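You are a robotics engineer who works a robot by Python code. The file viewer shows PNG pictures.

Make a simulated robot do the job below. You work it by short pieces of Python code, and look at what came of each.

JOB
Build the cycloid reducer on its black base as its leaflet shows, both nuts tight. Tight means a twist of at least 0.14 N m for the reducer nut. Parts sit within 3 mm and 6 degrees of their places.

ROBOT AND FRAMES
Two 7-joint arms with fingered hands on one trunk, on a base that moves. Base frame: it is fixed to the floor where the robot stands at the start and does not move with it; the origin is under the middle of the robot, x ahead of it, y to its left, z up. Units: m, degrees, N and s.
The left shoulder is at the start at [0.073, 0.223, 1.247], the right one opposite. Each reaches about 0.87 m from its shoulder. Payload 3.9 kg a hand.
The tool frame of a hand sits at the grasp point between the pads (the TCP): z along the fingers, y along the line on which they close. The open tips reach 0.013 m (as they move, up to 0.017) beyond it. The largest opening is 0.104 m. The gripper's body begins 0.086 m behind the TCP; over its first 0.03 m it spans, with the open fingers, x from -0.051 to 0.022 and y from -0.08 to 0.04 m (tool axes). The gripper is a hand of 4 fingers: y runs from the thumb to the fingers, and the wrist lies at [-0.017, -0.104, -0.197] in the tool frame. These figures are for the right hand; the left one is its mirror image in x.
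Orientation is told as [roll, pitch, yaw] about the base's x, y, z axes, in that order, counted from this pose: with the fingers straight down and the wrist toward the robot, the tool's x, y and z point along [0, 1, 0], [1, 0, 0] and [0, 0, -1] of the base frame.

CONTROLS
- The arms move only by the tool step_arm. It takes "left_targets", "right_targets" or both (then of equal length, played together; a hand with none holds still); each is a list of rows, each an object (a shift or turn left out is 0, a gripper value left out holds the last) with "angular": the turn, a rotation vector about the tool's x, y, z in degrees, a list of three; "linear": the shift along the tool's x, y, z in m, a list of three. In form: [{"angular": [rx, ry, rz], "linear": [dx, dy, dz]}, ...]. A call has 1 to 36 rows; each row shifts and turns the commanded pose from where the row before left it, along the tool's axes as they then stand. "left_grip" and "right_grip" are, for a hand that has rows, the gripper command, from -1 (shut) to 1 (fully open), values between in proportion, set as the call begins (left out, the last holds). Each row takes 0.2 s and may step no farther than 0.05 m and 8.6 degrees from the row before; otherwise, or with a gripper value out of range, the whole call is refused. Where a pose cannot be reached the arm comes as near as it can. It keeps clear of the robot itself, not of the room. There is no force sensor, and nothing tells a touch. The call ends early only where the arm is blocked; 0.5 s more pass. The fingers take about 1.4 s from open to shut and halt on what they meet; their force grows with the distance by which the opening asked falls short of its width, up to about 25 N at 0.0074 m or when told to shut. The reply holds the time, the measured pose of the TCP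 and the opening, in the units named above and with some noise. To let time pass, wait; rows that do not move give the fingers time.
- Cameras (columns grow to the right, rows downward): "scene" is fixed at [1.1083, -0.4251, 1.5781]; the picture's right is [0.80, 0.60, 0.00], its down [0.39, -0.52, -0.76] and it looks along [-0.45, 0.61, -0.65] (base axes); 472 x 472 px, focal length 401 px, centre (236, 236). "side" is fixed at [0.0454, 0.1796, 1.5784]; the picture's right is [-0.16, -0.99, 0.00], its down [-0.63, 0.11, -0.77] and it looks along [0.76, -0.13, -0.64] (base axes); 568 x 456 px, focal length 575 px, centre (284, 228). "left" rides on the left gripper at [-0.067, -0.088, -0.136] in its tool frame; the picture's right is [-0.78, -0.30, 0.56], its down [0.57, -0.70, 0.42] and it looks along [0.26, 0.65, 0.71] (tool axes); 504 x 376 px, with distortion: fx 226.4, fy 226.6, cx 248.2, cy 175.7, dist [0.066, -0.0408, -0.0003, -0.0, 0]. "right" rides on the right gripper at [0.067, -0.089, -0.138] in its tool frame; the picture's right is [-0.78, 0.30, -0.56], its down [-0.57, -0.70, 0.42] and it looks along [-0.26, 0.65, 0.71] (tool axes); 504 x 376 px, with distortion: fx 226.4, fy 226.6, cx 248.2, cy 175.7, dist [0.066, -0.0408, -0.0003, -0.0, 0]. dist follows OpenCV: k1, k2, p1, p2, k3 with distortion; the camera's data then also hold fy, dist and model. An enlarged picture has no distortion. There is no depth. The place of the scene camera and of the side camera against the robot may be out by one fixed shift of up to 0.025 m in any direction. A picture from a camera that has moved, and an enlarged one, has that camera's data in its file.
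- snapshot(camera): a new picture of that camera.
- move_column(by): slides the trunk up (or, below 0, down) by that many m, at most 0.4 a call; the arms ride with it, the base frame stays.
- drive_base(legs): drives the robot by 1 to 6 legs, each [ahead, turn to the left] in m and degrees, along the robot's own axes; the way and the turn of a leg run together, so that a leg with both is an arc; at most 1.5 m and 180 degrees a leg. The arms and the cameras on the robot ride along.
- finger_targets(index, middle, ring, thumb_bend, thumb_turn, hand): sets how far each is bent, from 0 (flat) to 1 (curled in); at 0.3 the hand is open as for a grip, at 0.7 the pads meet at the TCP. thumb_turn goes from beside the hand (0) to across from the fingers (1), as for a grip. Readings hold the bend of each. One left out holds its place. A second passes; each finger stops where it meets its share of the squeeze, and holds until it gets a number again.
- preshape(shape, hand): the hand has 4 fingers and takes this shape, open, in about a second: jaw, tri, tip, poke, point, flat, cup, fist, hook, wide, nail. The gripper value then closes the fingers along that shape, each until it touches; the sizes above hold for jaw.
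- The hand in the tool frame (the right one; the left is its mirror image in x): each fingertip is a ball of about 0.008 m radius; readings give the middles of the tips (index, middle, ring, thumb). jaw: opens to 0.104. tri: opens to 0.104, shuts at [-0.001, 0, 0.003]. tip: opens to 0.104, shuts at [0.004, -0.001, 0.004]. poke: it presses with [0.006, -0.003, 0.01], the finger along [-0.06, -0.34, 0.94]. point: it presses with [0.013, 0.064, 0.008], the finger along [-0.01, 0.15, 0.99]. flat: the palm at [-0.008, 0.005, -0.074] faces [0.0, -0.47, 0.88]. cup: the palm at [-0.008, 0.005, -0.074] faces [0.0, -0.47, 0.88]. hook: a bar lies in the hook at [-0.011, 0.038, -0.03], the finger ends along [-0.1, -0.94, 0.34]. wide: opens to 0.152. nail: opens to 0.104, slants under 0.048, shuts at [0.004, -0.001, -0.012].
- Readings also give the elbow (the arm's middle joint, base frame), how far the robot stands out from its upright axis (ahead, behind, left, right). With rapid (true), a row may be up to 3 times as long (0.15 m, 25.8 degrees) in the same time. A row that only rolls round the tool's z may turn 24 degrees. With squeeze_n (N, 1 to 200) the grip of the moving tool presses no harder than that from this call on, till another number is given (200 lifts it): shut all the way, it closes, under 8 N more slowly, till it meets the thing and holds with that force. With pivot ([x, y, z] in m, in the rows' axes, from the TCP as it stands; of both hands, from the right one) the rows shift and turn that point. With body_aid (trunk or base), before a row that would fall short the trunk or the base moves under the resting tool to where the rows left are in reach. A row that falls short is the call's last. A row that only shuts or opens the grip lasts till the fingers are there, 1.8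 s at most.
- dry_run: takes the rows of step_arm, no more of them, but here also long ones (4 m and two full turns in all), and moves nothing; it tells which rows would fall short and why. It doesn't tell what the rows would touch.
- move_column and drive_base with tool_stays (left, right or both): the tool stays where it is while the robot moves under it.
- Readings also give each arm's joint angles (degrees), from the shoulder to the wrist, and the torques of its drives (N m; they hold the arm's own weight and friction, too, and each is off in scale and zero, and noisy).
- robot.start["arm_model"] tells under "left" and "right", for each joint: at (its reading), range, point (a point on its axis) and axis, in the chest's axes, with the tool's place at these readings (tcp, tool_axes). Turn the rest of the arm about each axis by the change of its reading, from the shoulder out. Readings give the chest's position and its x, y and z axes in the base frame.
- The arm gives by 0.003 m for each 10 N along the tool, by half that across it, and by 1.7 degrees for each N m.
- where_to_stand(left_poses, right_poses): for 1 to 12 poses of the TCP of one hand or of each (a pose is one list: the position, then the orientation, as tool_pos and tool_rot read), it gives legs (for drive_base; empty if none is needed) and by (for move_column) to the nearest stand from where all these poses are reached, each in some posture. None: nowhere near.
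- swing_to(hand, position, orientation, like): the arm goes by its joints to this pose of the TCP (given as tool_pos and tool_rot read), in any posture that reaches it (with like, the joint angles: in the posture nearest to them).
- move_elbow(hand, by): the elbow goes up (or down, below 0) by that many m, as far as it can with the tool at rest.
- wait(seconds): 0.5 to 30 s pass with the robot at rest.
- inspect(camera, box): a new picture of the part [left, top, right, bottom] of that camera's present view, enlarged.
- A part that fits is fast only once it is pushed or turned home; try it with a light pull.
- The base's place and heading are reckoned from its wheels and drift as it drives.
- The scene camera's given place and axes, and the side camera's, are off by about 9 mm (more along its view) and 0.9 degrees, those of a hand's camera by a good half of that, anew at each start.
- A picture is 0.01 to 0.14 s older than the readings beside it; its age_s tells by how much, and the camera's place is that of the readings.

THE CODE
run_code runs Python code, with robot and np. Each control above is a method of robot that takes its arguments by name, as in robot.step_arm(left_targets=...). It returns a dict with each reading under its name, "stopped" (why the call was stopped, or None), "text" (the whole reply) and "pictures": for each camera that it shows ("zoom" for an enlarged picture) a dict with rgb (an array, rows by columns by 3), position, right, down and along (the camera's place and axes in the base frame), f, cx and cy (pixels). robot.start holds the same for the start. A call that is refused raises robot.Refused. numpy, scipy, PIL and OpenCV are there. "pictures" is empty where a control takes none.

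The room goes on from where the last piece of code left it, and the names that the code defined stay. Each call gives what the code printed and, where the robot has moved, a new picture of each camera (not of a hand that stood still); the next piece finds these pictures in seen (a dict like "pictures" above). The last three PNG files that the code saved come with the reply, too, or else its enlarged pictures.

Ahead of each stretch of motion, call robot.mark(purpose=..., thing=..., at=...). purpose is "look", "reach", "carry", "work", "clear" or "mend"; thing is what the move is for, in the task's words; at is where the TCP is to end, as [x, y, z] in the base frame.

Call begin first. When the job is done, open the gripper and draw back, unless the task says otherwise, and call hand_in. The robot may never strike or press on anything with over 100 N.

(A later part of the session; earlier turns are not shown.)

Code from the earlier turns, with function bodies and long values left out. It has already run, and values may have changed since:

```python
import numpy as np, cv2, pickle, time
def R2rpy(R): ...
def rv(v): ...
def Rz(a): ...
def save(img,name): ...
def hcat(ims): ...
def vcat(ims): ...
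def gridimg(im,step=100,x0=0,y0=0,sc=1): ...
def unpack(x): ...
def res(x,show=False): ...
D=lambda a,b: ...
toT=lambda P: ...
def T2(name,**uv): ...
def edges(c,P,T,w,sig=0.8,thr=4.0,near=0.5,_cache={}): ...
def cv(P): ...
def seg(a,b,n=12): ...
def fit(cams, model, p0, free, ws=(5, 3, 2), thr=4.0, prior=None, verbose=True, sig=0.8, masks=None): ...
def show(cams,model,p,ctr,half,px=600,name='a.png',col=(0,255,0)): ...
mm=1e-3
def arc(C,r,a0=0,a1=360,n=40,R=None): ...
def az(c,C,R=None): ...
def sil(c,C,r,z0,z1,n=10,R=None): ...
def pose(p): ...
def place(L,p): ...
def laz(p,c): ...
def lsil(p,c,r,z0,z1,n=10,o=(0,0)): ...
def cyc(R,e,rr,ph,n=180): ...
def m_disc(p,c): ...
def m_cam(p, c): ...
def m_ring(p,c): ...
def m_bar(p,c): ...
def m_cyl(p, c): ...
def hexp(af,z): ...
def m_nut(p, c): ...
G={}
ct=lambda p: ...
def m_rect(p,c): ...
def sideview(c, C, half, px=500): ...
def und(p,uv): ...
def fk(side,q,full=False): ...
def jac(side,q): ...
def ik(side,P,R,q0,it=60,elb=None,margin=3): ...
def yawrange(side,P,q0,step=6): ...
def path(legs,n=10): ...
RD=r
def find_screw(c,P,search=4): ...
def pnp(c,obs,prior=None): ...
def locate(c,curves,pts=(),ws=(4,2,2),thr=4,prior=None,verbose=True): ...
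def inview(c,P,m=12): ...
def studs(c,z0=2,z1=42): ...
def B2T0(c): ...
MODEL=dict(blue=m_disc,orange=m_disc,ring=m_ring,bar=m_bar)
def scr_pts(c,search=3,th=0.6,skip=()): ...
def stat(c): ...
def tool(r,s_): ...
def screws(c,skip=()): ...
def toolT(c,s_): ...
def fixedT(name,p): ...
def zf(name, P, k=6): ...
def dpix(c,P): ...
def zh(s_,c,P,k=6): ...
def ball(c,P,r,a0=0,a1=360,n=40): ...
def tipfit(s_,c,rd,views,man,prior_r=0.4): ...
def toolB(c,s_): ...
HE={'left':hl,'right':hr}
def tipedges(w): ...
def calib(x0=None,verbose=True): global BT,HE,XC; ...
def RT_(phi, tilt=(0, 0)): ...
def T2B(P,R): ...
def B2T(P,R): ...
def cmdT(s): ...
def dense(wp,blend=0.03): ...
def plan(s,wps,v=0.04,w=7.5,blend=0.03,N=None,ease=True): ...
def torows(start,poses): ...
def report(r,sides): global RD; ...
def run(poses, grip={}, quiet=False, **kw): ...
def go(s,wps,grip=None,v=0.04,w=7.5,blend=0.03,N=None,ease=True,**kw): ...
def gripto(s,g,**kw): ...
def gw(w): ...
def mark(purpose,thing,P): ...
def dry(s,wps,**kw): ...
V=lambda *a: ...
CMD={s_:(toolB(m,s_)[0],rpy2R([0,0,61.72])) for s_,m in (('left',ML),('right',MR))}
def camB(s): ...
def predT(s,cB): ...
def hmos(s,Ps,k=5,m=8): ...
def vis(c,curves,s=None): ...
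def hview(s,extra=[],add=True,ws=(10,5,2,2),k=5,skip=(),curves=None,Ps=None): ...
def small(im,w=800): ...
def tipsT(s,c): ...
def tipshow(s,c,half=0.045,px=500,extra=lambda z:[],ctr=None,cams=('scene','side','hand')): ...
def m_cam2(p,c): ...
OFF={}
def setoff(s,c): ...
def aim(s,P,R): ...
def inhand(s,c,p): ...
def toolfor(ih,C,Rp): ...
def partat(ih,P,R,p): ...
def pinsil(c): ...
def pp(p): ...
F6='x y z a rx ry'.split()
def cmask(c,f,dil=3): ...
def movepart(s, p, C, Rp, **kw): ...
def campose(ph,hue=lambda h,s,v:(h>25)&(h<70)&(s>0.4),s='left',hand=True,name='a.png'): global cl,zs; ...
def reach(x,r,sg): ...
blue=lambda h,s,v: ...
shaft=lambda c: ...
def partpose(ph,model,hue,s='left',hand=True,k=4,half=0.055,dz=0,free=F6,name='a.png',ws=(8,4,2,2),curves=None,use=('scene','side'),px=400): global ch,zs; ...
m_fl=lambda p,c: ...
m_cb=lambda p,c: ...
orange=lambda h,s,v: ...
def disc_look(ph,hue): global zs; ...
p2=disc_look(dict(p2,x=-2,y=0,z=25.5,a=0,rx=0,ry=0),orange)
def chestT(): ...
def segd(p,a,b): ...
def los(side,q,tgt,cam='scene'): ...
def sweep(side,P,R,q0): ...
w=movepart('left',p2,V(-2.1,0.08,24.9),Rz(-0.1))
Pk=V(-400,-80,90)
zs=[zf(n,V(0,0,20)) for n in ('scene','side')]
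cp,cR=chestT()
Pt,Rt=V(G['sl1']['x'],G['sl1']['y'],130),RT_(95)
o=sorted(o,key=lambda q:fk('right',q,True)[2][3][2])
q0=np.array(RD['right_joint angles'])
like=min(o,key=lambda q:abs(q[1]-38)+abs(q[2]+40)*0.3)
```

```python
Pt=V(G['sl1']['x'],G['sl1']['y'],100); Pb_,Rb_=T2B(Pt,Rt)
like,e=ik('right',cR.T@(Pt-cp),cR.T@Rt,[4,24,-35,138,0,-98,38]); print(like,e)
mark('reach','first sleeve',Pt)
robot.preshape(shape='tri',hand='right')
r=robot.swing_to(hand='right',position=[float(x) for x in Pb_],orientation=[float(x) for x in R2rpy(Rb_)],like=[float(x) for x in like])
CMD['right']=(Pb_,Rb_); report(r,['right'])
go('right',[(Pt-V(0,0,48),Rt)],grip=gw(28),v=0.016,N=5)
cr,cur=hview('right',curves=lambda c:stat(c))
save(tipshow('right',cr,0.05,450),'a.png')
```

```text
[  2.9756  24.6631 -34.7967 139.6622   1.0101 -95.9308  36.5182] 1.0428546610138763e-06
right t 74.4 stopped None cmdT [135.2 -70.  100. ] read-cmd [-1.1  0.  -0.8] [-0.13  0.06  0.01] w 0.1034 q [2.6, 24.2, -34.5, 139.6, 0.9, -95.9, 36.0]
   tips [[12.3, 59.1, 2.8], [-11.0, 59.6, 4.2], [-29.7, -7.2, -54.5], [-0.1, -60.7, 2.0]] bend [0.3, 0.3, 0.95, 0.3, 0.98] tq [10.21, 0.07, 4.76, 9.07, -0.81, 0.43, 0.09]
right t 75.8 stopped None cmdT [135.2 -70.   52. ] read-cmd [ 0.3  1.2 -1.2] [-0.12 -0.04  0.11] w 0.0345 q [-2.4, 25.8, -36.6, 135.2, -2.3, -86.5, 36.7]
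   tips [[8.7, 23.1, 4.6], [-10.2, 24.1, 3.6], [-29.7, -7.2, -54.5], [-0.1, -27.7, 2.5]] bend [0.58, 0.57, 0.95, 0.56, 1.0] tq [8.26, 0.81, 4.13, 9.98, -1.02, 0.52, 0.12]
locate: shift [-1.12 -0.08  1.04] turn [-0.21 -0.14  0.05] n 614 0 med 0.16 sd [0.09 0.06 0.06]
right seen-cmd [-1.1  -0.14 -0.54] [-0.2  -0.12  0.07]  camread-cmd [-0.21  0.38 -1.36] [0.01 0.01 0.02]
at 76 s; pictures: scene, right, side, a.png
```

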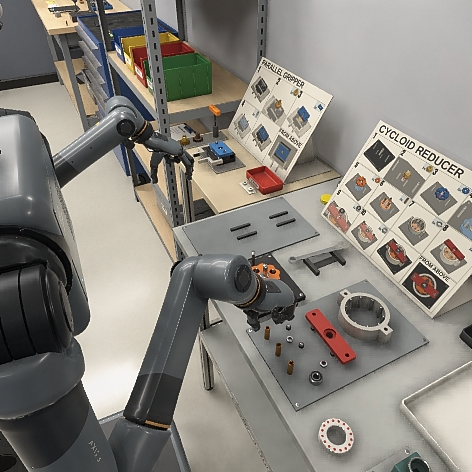

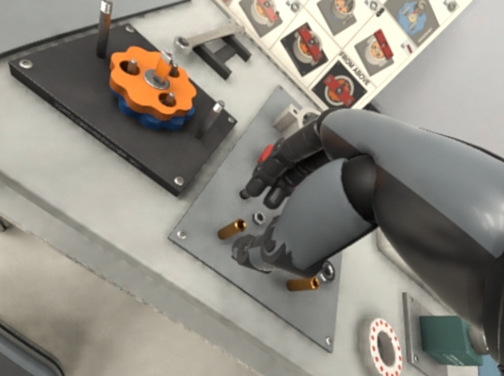

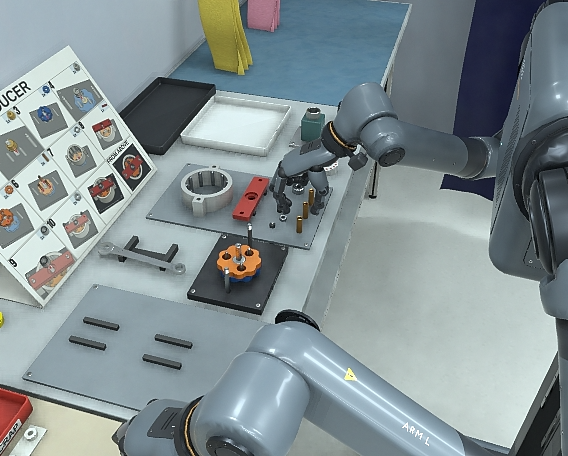

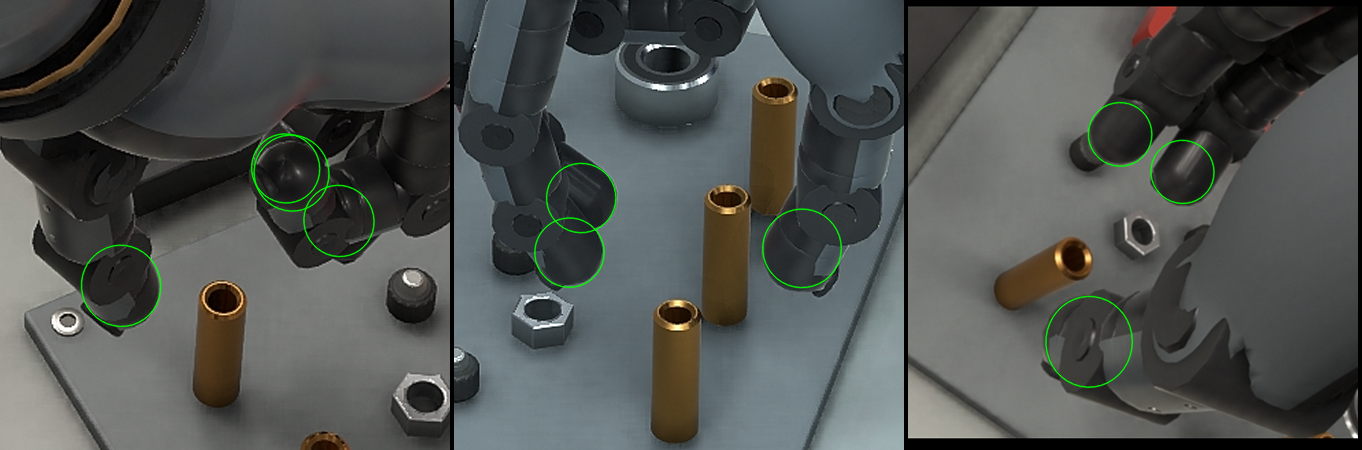

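```python
setoff('right',cr); Rg=RT_(95); p=G['sl1']; Pg=V(p['x'],p['y'],24)-Rg@V(-1.3,0.3,0)
mark('reach','first sleeve',Pg)
go('right',[aim('right',Pg,Rg)],v=0.012,quiet=True)
r=run({'right':[CMD['right']]*4},{'right':-1},squeeze_n=7)
def m_sl(p,c):
    a=laz(p.get('_f',p),c)
    L=lsil(p,c,5.39,-13,-33,16)+[arc([0,0,-0.6],5.3,a+115,a+245,10),arc([0,0,-33.8],5.3,a-65,a+65,12),arc([0,0,-1.0],3.35,a+110,a+250,10)]
    return place(L,p)
bronze=lambda h,s,v:(h>20)&(h<48)&(s>0.5)
zs=[zf('scene',ct(p)-V(0,0,15)),zf('side',ct(p)-V(0,0,15)),zh('right',predT('right',camB('right')),ct(p)-V(0,0,15))]
save(show(zs,m_sl,p,ct(p)-V(0,0,12),0.032,400,None),'a.png')
```

```text
right t 79.3 stopped None cmdT [135.1 -70.3  24.5] read-cmd [0.6 0.  0.2] [-0.32 -0.16  0.18] w 0.0018 q [-4.6, 26.3, -37.5, 132.0, -3.9, -81.3, 37.2]
   tips [[8.1, 10.3, 3.7], [-11.1, 4.6, 2.5], [-29.4, -6.9, -60.9], [0.3, -8.6, 3.0]] bend [0.68, 0.71, 1.0, 0.69, 1.0] tq [9.1, 0.38, 4.52, 10.77, -1.04, 0.5, 0.09]
at 79 s; pictures: scene, right, side, a.png
```

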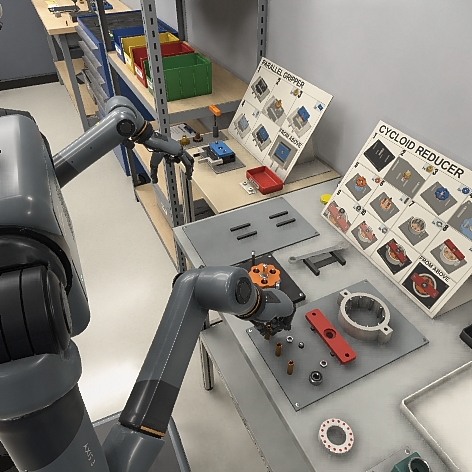

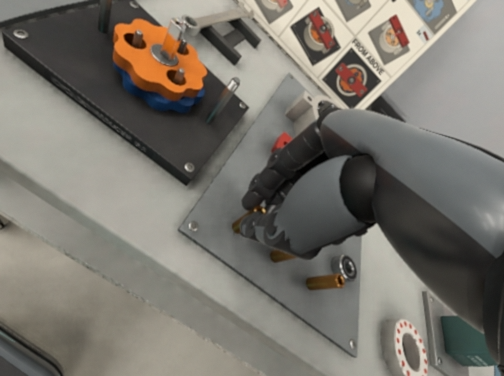

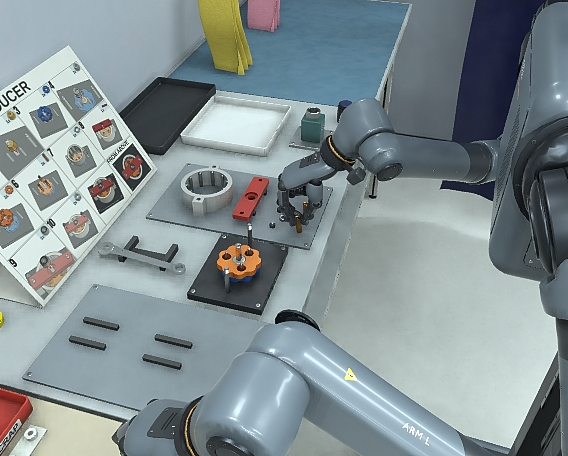

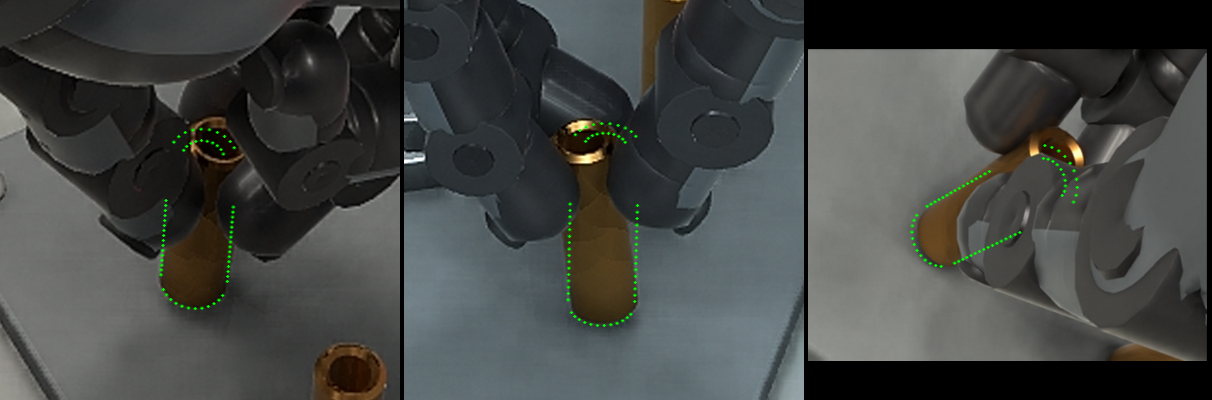

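```python
Pc,Rc=cmdT('right')
mark('carry','first sleeve',Pc+V(0,0,72))
go('right',[(Pc+V(0,0,30),Rc),(Pc+V(-45,10,72),Rc)],v=0.02,blend=0.02)
cr,cur=hview('right',curves=lambda c:stat(c))
P,R=toolT(cr,'right'); C=P+R@V(0,2.7,-1.5)
ph=dict(x=C[0]*1000,y=C[1]*1000,z=C[2]*1000,a=0,rx=-4.5,ry=0)
F5='x y z rx ry'.split()
def slpose(ph,c,s='right',use=('scene','side'),name='a.png',prior=None):
    global zs
    C=pose(ph)[0]+pose(ph)[1]@V(0,0,-15)
    zs=[zf(n,C) for n in use]+[zh(s,c,C)]
    mk=[cmask(z,bronze,3) for z in zs]
    q=fit(zs,m_sl,ph,F5,ws=(14,8,5,3,2),masks=mk,thr=3,prior=prior)
    save(show(zs,m_sl,q,C,0.028,400,None),name); return q
ps=slpose(ph,cr)
```

```text
right t 81.0 stopped None cmdT [ 90.1 -60.3  96.5] read-cmd [-1.5  1.2 -0.4] [-0.05  0.16 -0.02] w 0.0011 q [7.6, 19.5, -40.9, 134.2, -3.6, -96.9, 39.6]
   tips [[8.1, 10.3, 3.7], [-11.1, 4.3, 3.7], [-29.7, -3.9, -64.3], [0.4, -9.6, 3.3]] bend [0.68, 0.71, 1.0, 0.69, 1.0] tq [10.61, -0.77, 4.34, 9.34, -0.93, 0.48, 0.09]
locate: shift [-0.23  0.67 -0.06] turn [-0.04 -0.06 -0.05] n 550 0 med 0.16 sd [0.1  0.09 0.09]
right seen-cmd [-1.19  0.92 -1.62] [-0.    0.12  0.12]  camread-cmd [-1.17  0.4  -1.54] [0.04 0.18 0.16]
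{'x': 89.21, 'y': -55.69, 'z': 96.86, 'rx': -7.36, 'ry': -0.32} n [48, 55, 31] med 0.4 in 0.84
at 81 s; pictures: scene, right, side, a.png
```

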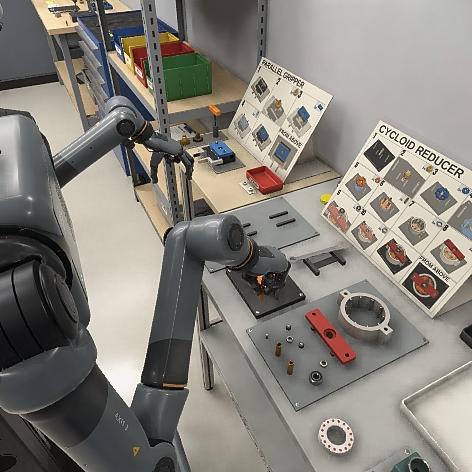

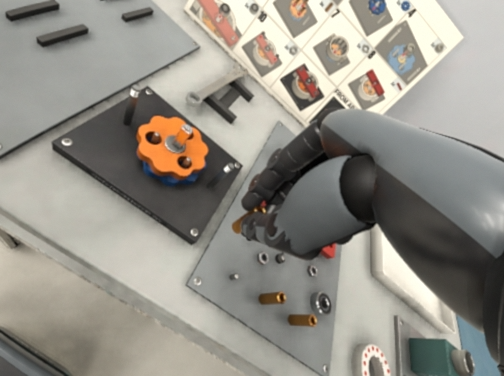

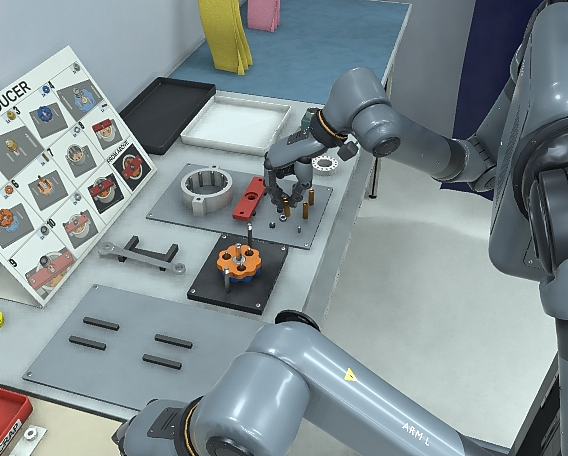

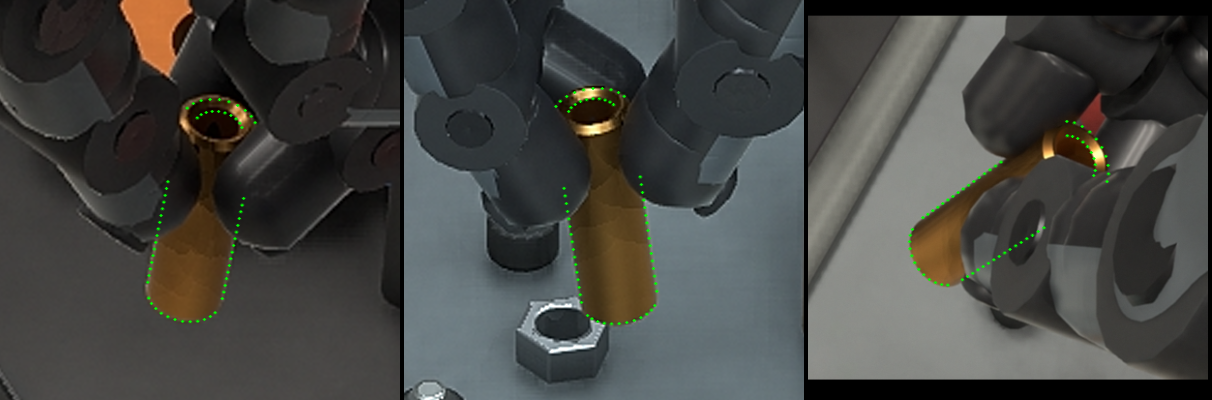

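```python
PIN={'P1':V(-19.45,-11.17,0),'P2':V(19.52,-11.17,0),'P3':V(0.04,22.56,0)}
def upright(ih,C,phi):
    # tool pose with the part's axis upright and tool y toward azimuth phi
    R=RT_(phi); z=R@ih[1][:,2]; ax=np.cross(z,[0,0,1.]); D=rv(ax/max(np.linalg.norm(ax),1e-12)*np.arcsin(np.linalg.norm(ax))); R=D@R
    return np.asarray(C)-R@ih[0],R
def simq(s,wps,**kw):
    cp,cR=chestT(); q=np.array(RD[s+'_joint angles']); worst=0
    for P,R in plan(s,wps,**kw):
        P,R=B2T(P,R); q,e=ik(s,cR.T@(P-cp),cR.T@R,q,margin=1); worst=max(worst,e)
    print('sim q',np.round(q),'worst',round(worst,4))
IH=inhand('right',cr,ps); print(IH[0]); OFF['right']=(V(-0.8,0.3,-1.0),np.eye(3))
Ph,Rh=aim('right',*upright(IH,PIN['P2']+V(0,0,71),62))
wp=[(Ph+V(0,0,22),Rh),(Ph,Rh)]; simq('right',wp+[(Ph-V(0,0,30),Rh)])
mark('carry','first sleeve',Ph)
go('right',wp,v=0.025,blend=0.012)
cr,cur=hview('right',curves=lambda c:stat(c))
ps=slpose(partat(IH,*toolT(cr,'right'),ps),cr); print('bottom',(pose(ps)[0]+pose(ps)[1]@V(0,0,-34.5)-PIN['P2'])*1000)
```

```text
[-0.0006  0.0036 -0.0019]
sim q [  16.    3.  -54.  103.  -30. -102.   75.] worst 0.0
right t 82.9 stopped None cmdT [ 18.2 -14.1  69.6] read-cmd [1.5 0.1 0.6] [0.36 0.22 0.16] w 0.0017 q [18.0, 2.6, -52.5, 106.1, -29.9, -105.2, 72.4]
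   tips [[7.8, 8.7, 3.4], [-11.1, 4.3, 3.7], [-29.7, -3.9, -64.3], [0.4, -9.6, 3.3]] bend [0.69, 0.71, 1.0, 0.69, 1.0] tq [12.08, -4.1, 3.17, 10.06, -1.09, 0.3, 0.11]
locate: shift [-1.78  0.71  0.9 ] turn [-0.28 -0.27 -0.07] n 589 0 med 0.22 sd [0.06 0.06 0.08]
right seen-cmd [0.03 0.61 1.14] [ 0.04 -0.07  0.14]  camread-cmd [1.15 0.61 0.02] [0.32 0.2  0.21]
{'x': 20.83, 'y': -10.37, 'z': 72.64, 'rx': -1.09, 'ry': 0.47} n [33, 52, 40] med 0.38 in 0.76
bottom [ 1.0259  0.1473 38.143 ]
at 83 s; pictures: scene, right, side, a.png
```

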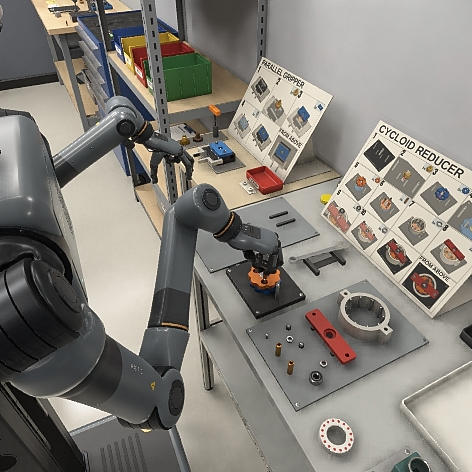

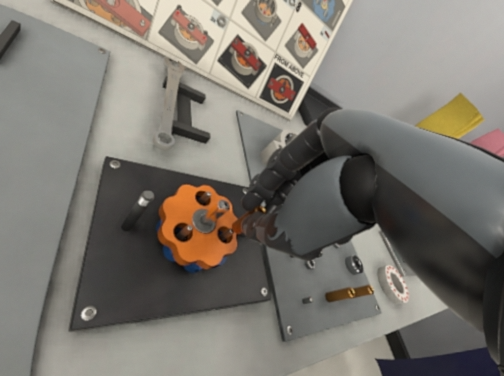

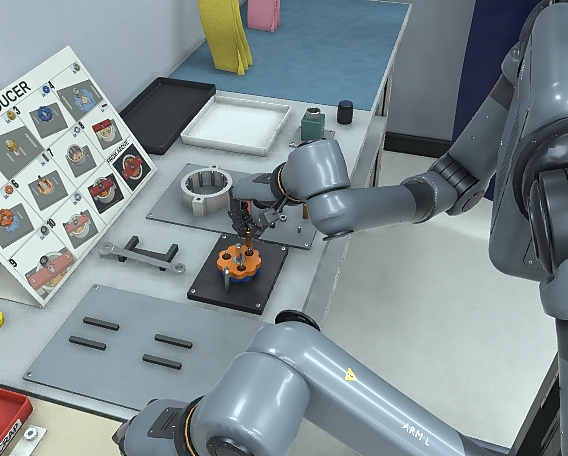

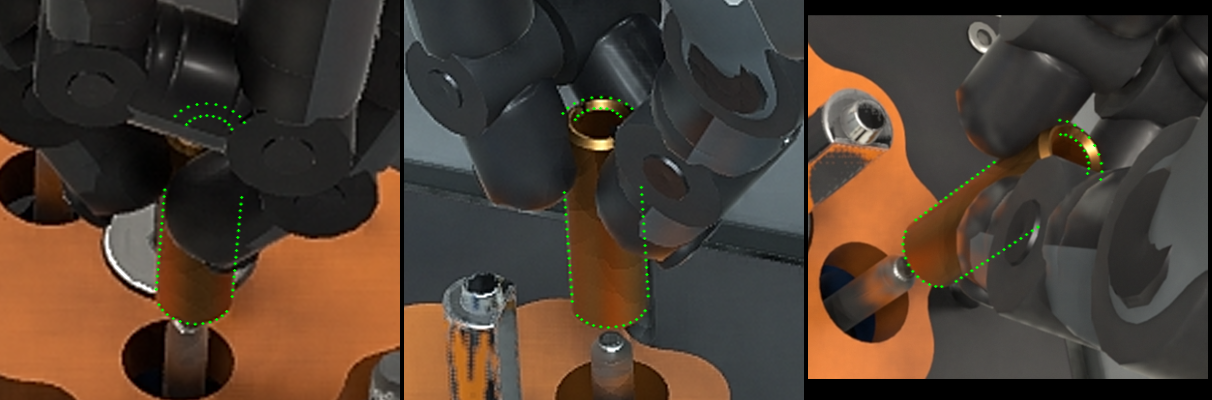

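```python
def slinsert(ps,pin,ztop=41.0,thing='sleeve'):
    w1=movepart('right',ps,PIN[pin]+V(0,0,min(ps['z']-1.5,69)),Rz(ps['a'])); w2=(w1[0]-V(0,0,min(ps['z']-1.5,69)-ztop),w1[1])
    mark('carry',thing,w2[0])
    go('right',[w1,w2],v=0.004,w=2,blend=0.0005)
    return dict(ps,x=PIN[pin][0]*1000,y=PIN[pin][1]*1000,z=ztop,rx=0,ry=0)
q=slinsert(ps,'P2',thing='first sleeve')
cr,cur=hview('right',curves=lambda c:stat(c))
C=ct(q)-V(0,0,8); zs=[zf('scene',C),zf('side',C),zh('right',cr,C)]
save(show(zs,m_sl,q,C,0.03,400,None),'a.png')
```

```text
right t 85.4 stopped None cmdT [ 16.9 -14.8  37.9] read-cmd [ 0.6  0.9 -0.6] [0.11 0.13 0.05] w 0.0011 q [15.6, 3.9, -54.5, 103.1, -31.3, -100.8, 75.9]
   tips [[7.4, 6.8, 3.0], [-11.4, 3.9, 2.7], [-30.4, -4.8, -62.4], [1.7, -4.3, 1.9]] bend [0.71, 0.71, 1.0, 0.72, 1.0] tq [11.94, -4.79, 3.31, 10.08, -1.21, 0.29, 0.14]
locate: shift [0.42 0.56 0.48] turn [-0.02 -0.1  -0.07] n 487 0 med 0.44 sd [0.06 0.07 0.09]
right seen-cmd [-0.45 -0.19 -0.56] [-0.07  0.08  0.18]  camread-cmd [-1.16 -0.57 -1.22] [-0.04  0.19  0.25]
at 85 s; pictures: scene, right, side, a.png
```

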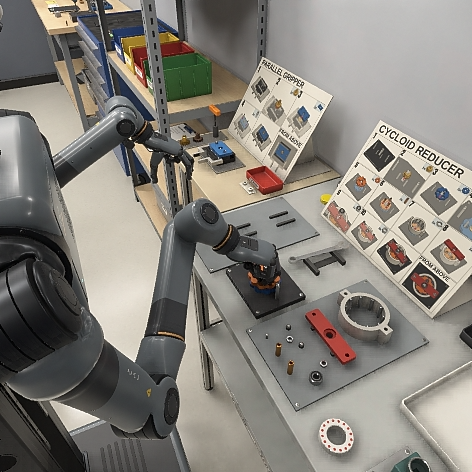

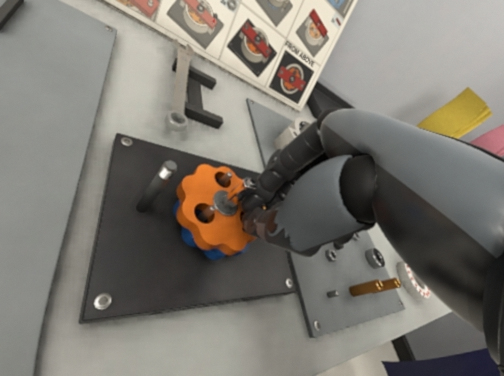

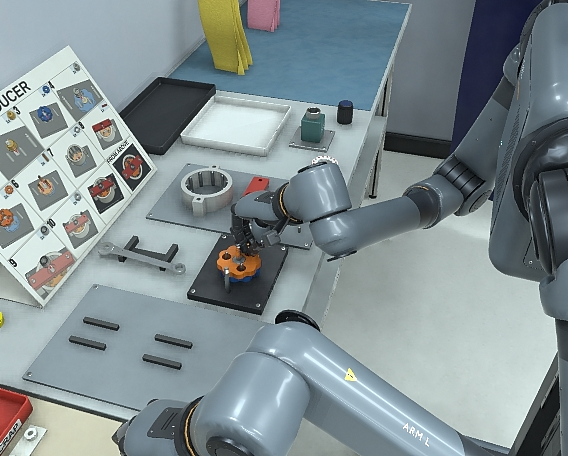

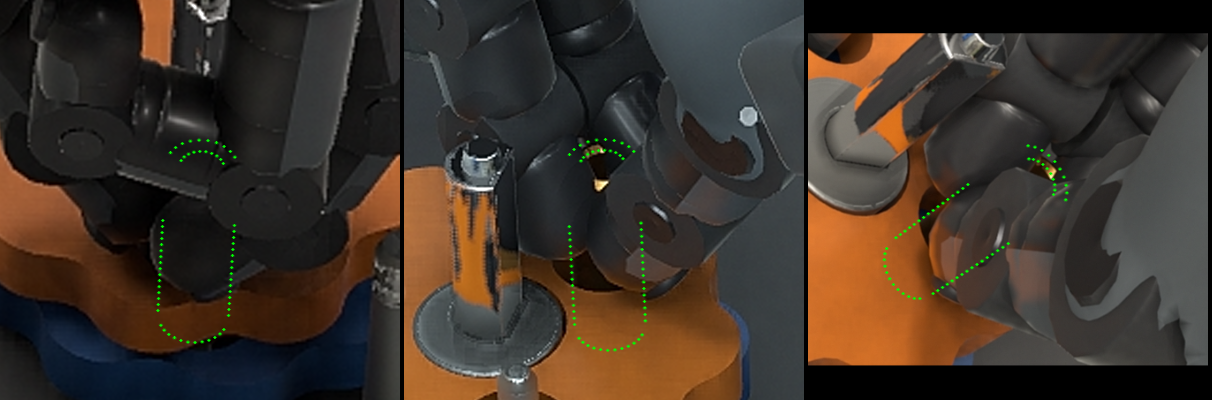

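```python
Pc,Rc=cmdT('right')
mark('clear','first sleeve',Pc+V(0,0,50))
gripto('right',gw(22),quiet=True)
p=G['sl2']; Rg=RT_(95); Pt=V(p['x'],p['y'],52)
mark('reach','second sleeve',Pt)
go('right',[(Pc+V(0,0,50),Rc),(Pt+V(-45,10,38),RT_(90)),(Pt,Rg)],grip=gw(28),v=0.035,blend=0.02)
cr,cur=hview('right',curves=lambda c:stat(c))
m_st=lambda p,c:place([arc([0,0,-0.6],5.3,laz(p,c)+115,laz(p,c)+245,10),arc([0,0,-1.0],3.35,laz(p,c)+110,laz(p,c)+250,10)]+lsil(p,c,5.39,-2,-8,6),p)
q=dict(x=19.52,y=-11.17,z=33.6)
zs=[zf('scene',ct(q)),zf('side',ct(q)),zh('right',cr,ct(q))]
save(show(zs,m_st,q,ct(q),0.03,400,None),'a.png')
```

```text
right t 88.5 stopped None cmdT [180.3 -70.   52. ] read-cmd [ 0.4 -0.4  0.1] [-0.05  0.27  0.11] w 0.0283 q [-6.8, 30.4, -28.5, 137.8, 4.6, -82.8, 32.8]
   tips [[9.5, 22.5, 3.5], [-11.0, 21.7, 4.2], [-30.1, -7.3, -54.4], [0.4, -22.9, 2.5]] bend [0.59, 0.59, 0.95, 0.59, 1.0] tq [8.44, 1.5, 4.91, 10.41, -1.01, 0.5, 0.09]
locate: shift [-1.32  0.56 -0.33] turn [-0.07 -0.19 -0.11] n 589 0 med 0.31 sd [0.13 0.07 0.09]
right seen-cmd [ 0.43 -0.08 -0.26] [-0.02  0.16  0.05]  camread-cmd [ 1.12 -0.36 -0.  ] [0.05 0.35 0.17]
at 89 s; pictures: scene, right, side, a.png
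```

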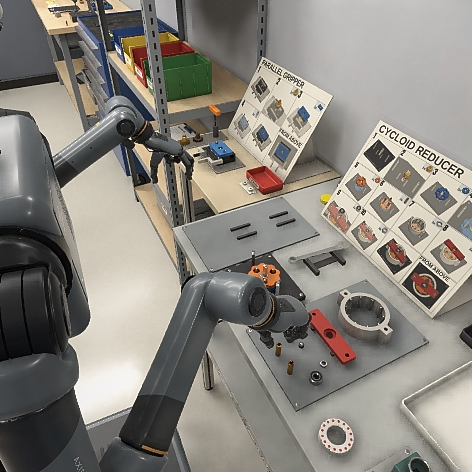

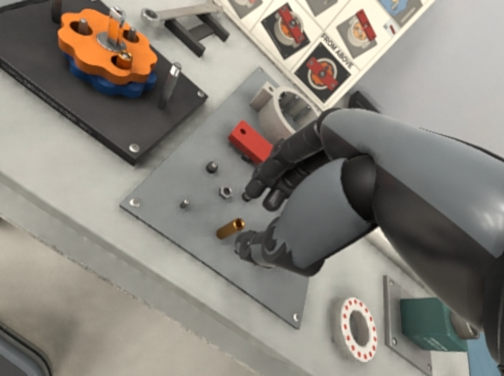

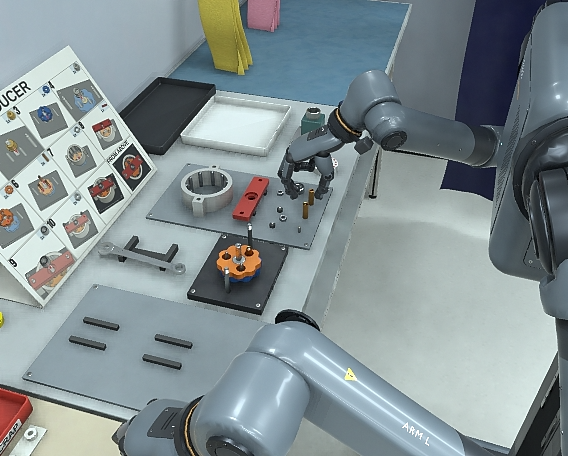

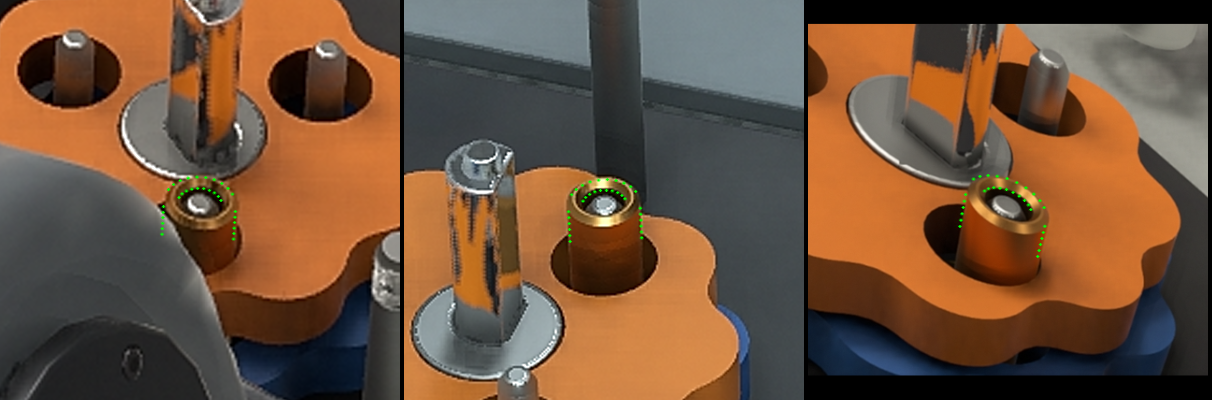

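```python
def slpick(p,c,thing,via):
    global cr
    setoff('right',c); Rg=RT_(95); Pg=V(p['x'],p['y'],24)-Rg@V(-1.0,2.6,0)
    mark('reach',thing,Pg)
    go('right',[aim('right',Pg,Rg)],v=0.012,quiet=True)
    r=run({'right':[CMD['right']]*3},{'right':-1},squeeze_n=6,quiet=True)
    Pc,Rc=cmdT('right')
    mark('carry',thing,Pc+via)
    go('right',[(Pc+V(0,0,36),Rc),(Pc+via,Rc)],v=0.024,blend=0.02)
    zo=[zf('side',V(0,0,20))]
    cr,cur=hview('right',curves=lambda c:stat(c))
    P,R=toolT(cr,'right'); C=P+R@V(-0.6,3.5,-1.8)
    return slpose(dict(x=C[0]*1000,y=C[1]*1000,z=C[2]*1000,a=0,rx=-3,ry=0),cr)
zo=[zf('side',V(0,0,20)),zf('scene',V(0,0,20))]
G['orangeP']=fit(zo,m_disc,G['orangeP'],'x y a'.split(),ws=(4,2,2),masks=[cmask(z,orange,5) for z in zo])
ps=slpick(G['sl2'],cr,'second sleeve',V(-70,25,78))
```

```text
{'x': -1.91, 'y': 0.11, 'a': -1.08} n [283, 246] med 0.13 in 0.95
right t 93.7 stopped None cmdT [109.1 -47.6 102.3] read-cmd [-0.3 -0.4  0.2] [-0.21 -0.18 -0.03] w 0.0029 q [9.1, 21.5, -37.0, 134.1, 0.7, -97.5, 38.2]
   tips [[6.7, 8.8, 3.8], [-11.3, 8.0, 3.7], [-29.8, -4.8, -64.3], [0.2, -11.0, 2.9]] bend [0.7, 0.7, 1.0, 0.68, 1.0] tq [10.98, -0.47, 4.85, 9.12, -0.93, 0.53, 0.08]
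locate: shift [ 0.15  0.48 -0.39] turn [-0.08 -0.17 -0.06] n 547 0 med 0.17 sd [0.12 0.09 0.08]
right seen-cmd [-0.27  0.19 -0.35] [-0.3  -0.18  0.06]  camread-cmd [-0.91 -0.03  0.  ] [-0.22 -0.01  0.12]
{'x': 110.87, 'y': -46.21, 'z': 104.9, 'rx': 2.05, 'ry': 0.67} n [50, 54, 23] med 0.31 in 0.81
at 94 s; pictures: scene, right, side, a.png
```

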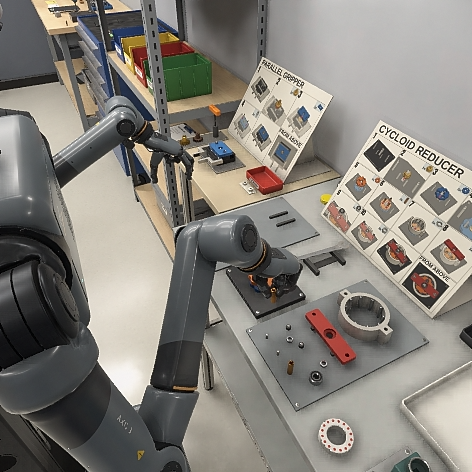

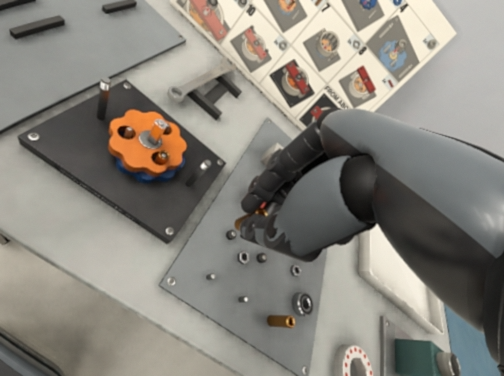

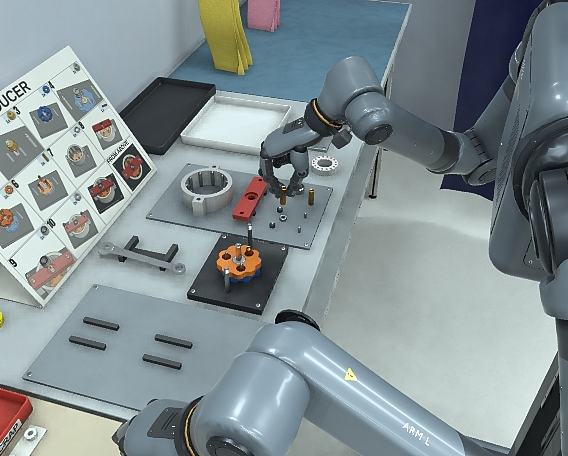

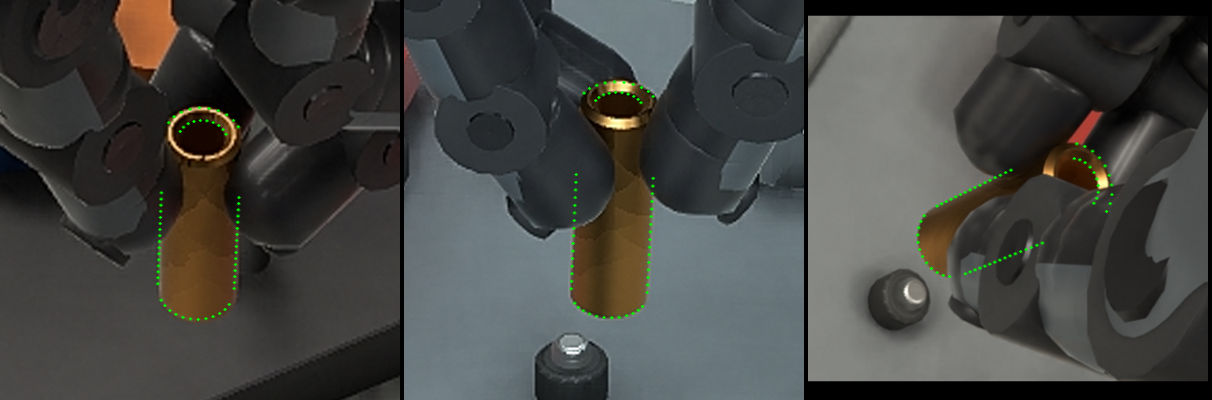

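```python
def slcarry(ps,pin,phi,thing,use=('scene','side')):
    global IH,cr
    IH=inhand('right',cr,ps); print(IH[0]); OFF['right']=(V(-0.3,0.3,0),np.eye(3))
    Ph,Rh=aim('right',*upright(IH,PIN[pin]+V(0,0,71),phi))
    wp=[(Ph+V(0,0,30),Rh),(Ph,Rh)]; simq('right',wp+[(Ph-V(0,0,30),Rh)])
    mark('carry',thing,Ph)
    go('right',wp,v=0.025,w=8,blend=0.012)
    cr,cur=hview('right',curves=lambda c:stat(c))
    q=partat(IH,*toolT(cr,'right'),ps); print('predicted',pp(q))
    ps=slpose(q,cr,use=use,prior=dict(x=0.7,y=0.7,z=0.5,rx=1.5,ry=1.5)); print('bottom',(pose(ps)[0]+pose(ps)[1]@V(0,0,-34.5)-PIN[pin])*1000)
    return ps
ps=slcarry(ps,'P3',150,'second sleeve')
```

```text
[-0.0021  0.001  -0.003 ]
sim q [ 28.  20. -39. 107.  39. -77.  -7.] worst 0.0
right t 96.3 stopped None cmdT [ 0.3 19.9 68. ] read-cmd [0.5 1.5 0.1] [ 0.25  0.05 -0.06] w 0.0029 q [29.7, 19.8, -37.4, 109.3, 40.5, -81.0, -6.1]
   tips [[6.7, 8.8, 3.8], [-11.3, 8.0, 3.7], [-29.8, -4.8, -64.3], [0.2, -11.0, 2.9]] bend [0.7, 0.7, 1.0, 0.68, 1.0] tq [16.7, -0.66, 7.04, 9.38, -0.7, 0.56, 0.13]
locate: shift [1.11 1.7  1.55] turn [-0.14 -0.03  0.03] n 445 0 med 0.21 sd [0.15 0.19 0.1 ]
right seen-cmd [-0.56  0.99 -0.62] [ 0.04  0.12 -0.03]  camread-cmd [-1.7  -0.36 -1.89] [ 0.18  0.15 -0.06]
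predicted {'x': -0.22, 'y': 23.24, 'z': 70.38, 'a': 54.96, 'rx': 0.04, 'ry': 0.12}
{'x': -0.28, 'y': 23.24, 'z': 70.36, 'rx': -0.2, 'ry': -0.24} n [22, 37, 35] med 0.3 in 0.79
bottom [-0.1813  0.5572 35.8638]
at 96 s; pictures: scene, right, side, a.png
```

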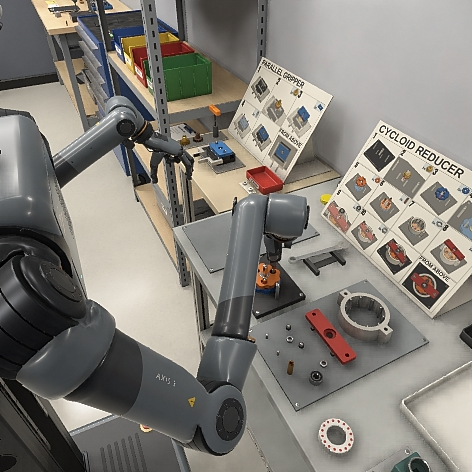

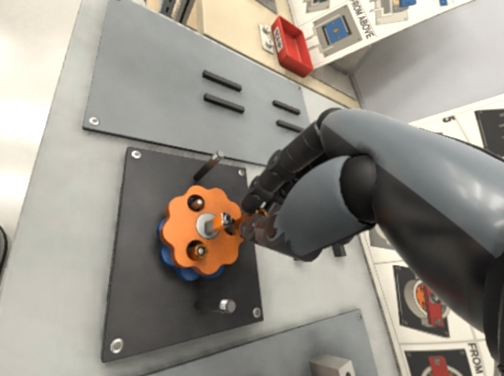

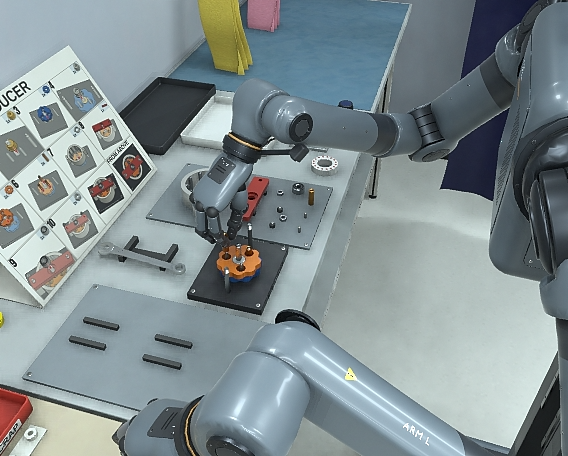

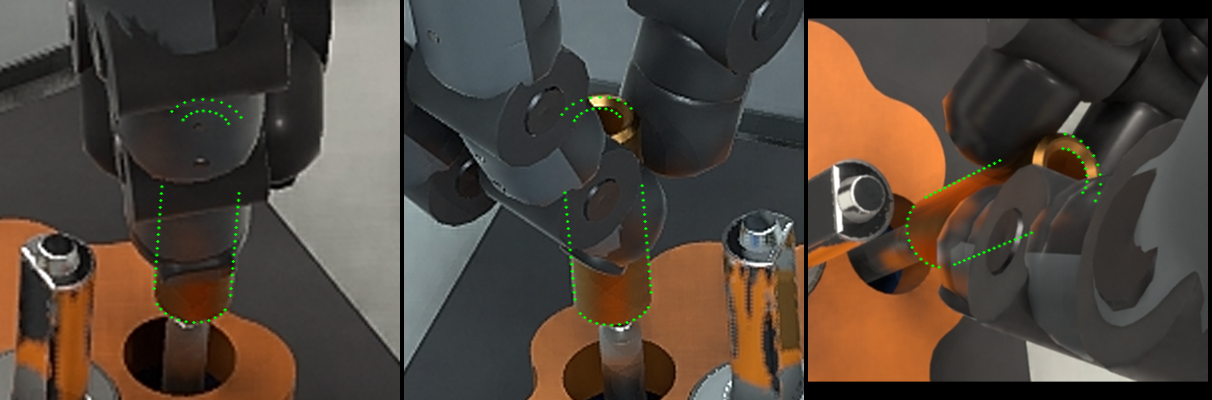

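```python
q=slinsert(ps,'P3',ztop=43,thing='second sleeve')
cr=predT('right',camB('right'))
C=ct(q)-V(0,0,8); zs=[zf('scene',C),zf('side',C),zh('right',cr,C)]
save(show(zs,m_sl,q,C,0.03,350,None),'a.png')
```

```text
right t 98.4 stopped None cmdT [ 0.6 19.2 40.7] read-cmd [ 0.   0.6 -1.6] [ 0.1  -0.1  -0.06] w 0.0037 q [27.6, 19.9, -39.1, 107.4, 39.0, -77.4, -7.4]
   tips [[7.0, 6.9, 4.2], [-11.3, 8.0, 3.7], [-29.8, -4.8, -64.3], [0.2, -10.2, 1.3]] bend [0.7, 0.7, 1.0, 0.68, 1.0] tq [16.11, -1.01, 6.94, 9.38, -0.51, 0.55, 0.08]
at 98 s; pictures: scene, right, side, a.png
```

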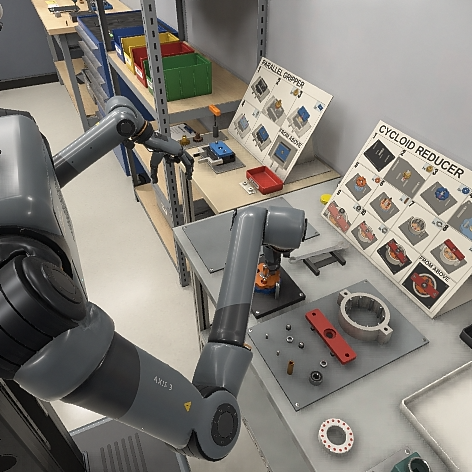

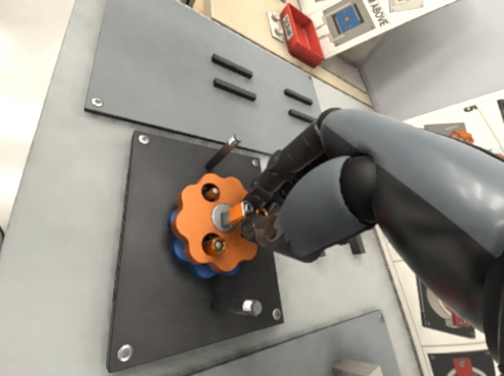

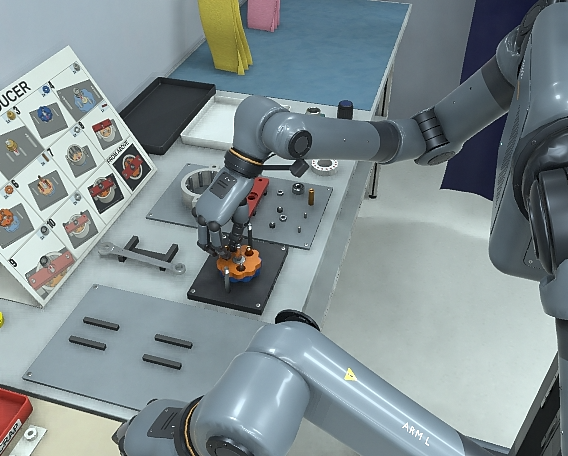

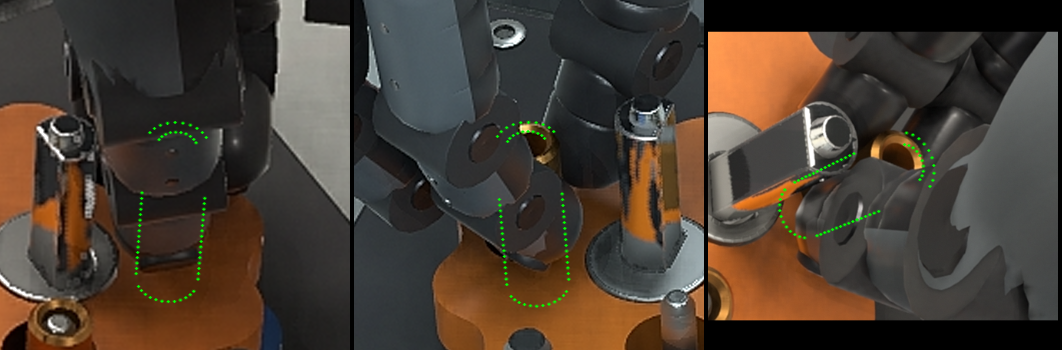

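```python
Pc,Rc=cmdT('right')
mark('clear','second sleeve',Pc+V(0,0,50))
gripto('right',gw(22),quiet=True)
p=G['sl3']; Rg=RT_(95); Pt=V(p['x'],p['y'],52)
mark('reach','third sleeve',Pt)
go('right',[(Pc+V(0,0,50),Rc),(Pt+V(-45,15,38),RT_(103)),(Pt,Rg)],grip=gw(28),v=0.035,w=8,blend=0.02)
zo=[zf('side',V(0,0,20)),zf('scene',V(0,0,20))]
G['orangeP']=fit(zo,m_disc,G['orangeP'],'x y a'.split(),ws=(4,2,2),masks=[cmask(z,orange,5) for z in zo])
cr,cur=hview('right',curves=lambda c:stat(c))
q=dict(x=0.04,y=22.56,z=33.6)
zs=[zf('scene',ct(q)),zf('side',ct(q)),zh('right',cr,ct(q))]
save(show(zs,m_st,q,ct(q),0.03,350,None),'a.png')
```

```text
right t 102.5 stopped None cmdT [225.3 -70.   52. ] read-cmd [ 1.2 -0.7 -1.2] [-0.16  0.36  0.31] w 0.0274 q [-11.0, 31.1, -19.6, 138.3, 10.8, -80.2, 26.1]
   tips [[9.2, 21.7, 4.1], [-10.3, 21.5, 4.0], [-30.3, -7.5, -54.6], [-0.8, -21.7, 3.2]] bend [0.59, 0.59, 0.95, 0.6, 1.0] tq [8.44, 2.99, 5.22, 9.85, -0.88, 0.44, 0.06]
{'x': -1.9, 'y': 0.12, 'a': -1.08} n [286, 303] med 0.13 in 0.93
locate: shift [-1.46  0.32  1.69] turn [-0.17 -0.08 -0.04] n 653 0 med 0.15 sd [0.13 0.06 0.09]
right seen-cmd [-0.03 -0.55 -0.86] [-0.11  0.23  0.29]  camread-cmd [ 1.17 -0.44 -2.34] [0.05 0.31 0.33]
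at 103 s; pictures: scene, right, side, a.png
```

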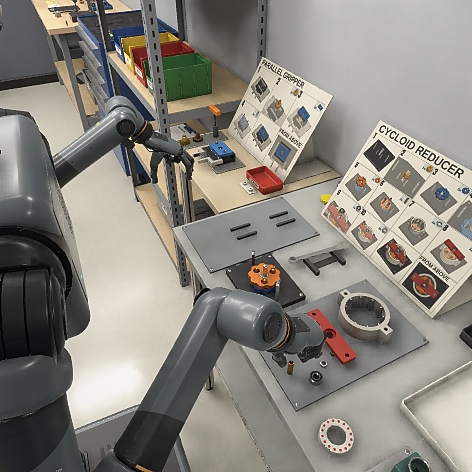

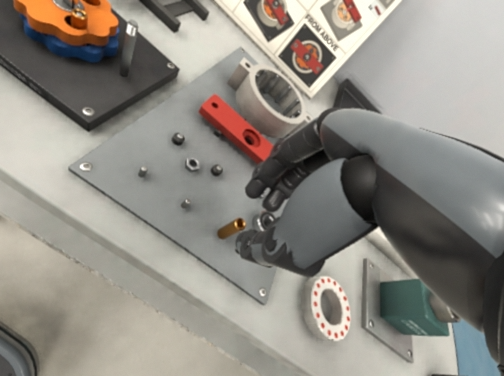

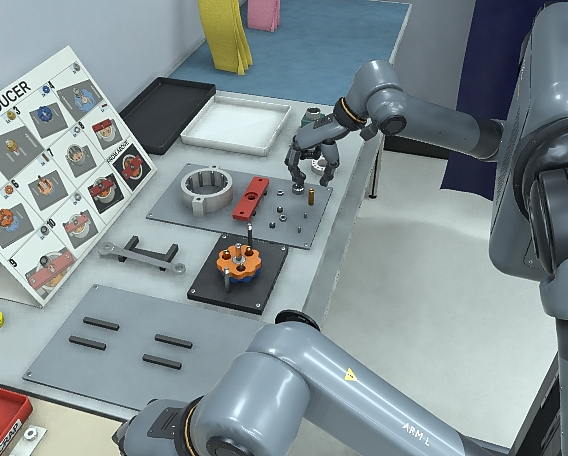

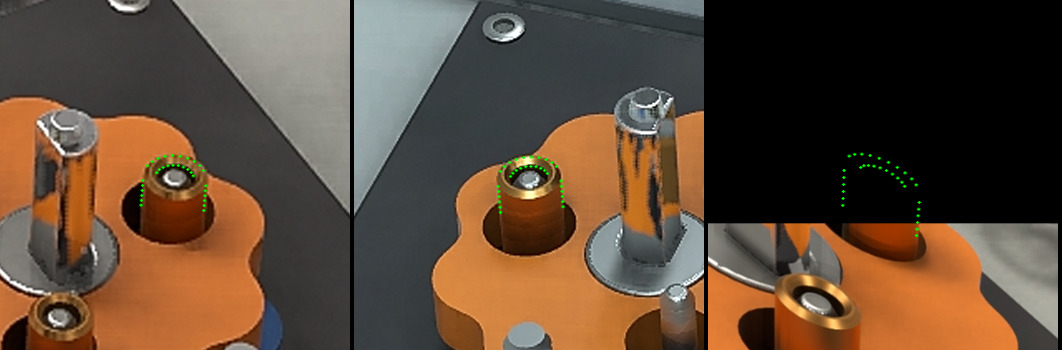

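```python
ps=slpick(G['sl3'],cr,'third sleeve',V(-115,25,78))
P,R=toolT(cr,'right')
def toolview(c,P,R,x,half=0.06,px=500,ctr=(0,0,-30)):
    # the tool's y-z plane at tool x, rectified; picture right = +y, down = +z
    s=2*half/px; g=(np.arange(px)+0.5)*s-half; Y,Z=np.meshgrid(g+ctr[1]*mm,g+ctr[2]*mm)
    Q=np.stack([0*Y+x*mm,Y,Z],-1)@R.T+P; uv=(c.proj(Q)-0.5).astype(np.float32); im=cv2.remap(c.img,uv[...,0],uv[...,1],cv2.INTER_CUBIC)
    im=np.clip(255*(im/255.)**0.65,0,255).astype(np.uint8)
    return gridimg(im,10,ctr[1]-half*1000,ctr[2]-half*1000,px/half/2000)
za,zb=zf('scene',P+V(0,0,30),5),zf('side',P+V(0,0,30),5)
save(hcat([toolview(za,P,R,-40),toolview(zb,P,R,17)]),'b.png')
```

```text
right t 107.8 stopped None cmdT [109.6 -47.1 102.9] read-cmd [-0.1 -1.7  0.7] [-0.09 -0.4   0.1 ] w 0.0015 q [8.6, 20.6, -37.0, 134.0, -0.5, -97.5, 37.4]
   tips [[8.1, 9.1, 3.4], [-10.7, 4.3, 3.6], [-30.3, -5.0, -64.0], [-0.2, -9.6, 2.6]] bend [0.69, 0.71, 1.0, 0.69, 1.0] tq [11.06, -0.51, 4.5, 9.3, -0.9, 0.54, 0.1]
locate: shift [ 0.03  0.77 -0.44] turn [-0.09 -0.15 -0.05] n 537 0 med 0.19 sd [0.11 0.09 0.08]
right seen-cmd [-0.26 -0.17 -0.75] [-0.07 -0.32  0.04]  camread-cmd [-0.73 -0.67 -0.31] [ 0.02 -0.16  0.1 ]
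{'x': 109.34, 'y': -45.27, 'z': 104.71, 'rx': -1.28, 'ry': -2.63} n [45, 55, 29] med 0.26 in 0.86
at 108 s; pictures: scene, right, side, a.png, b.png
```

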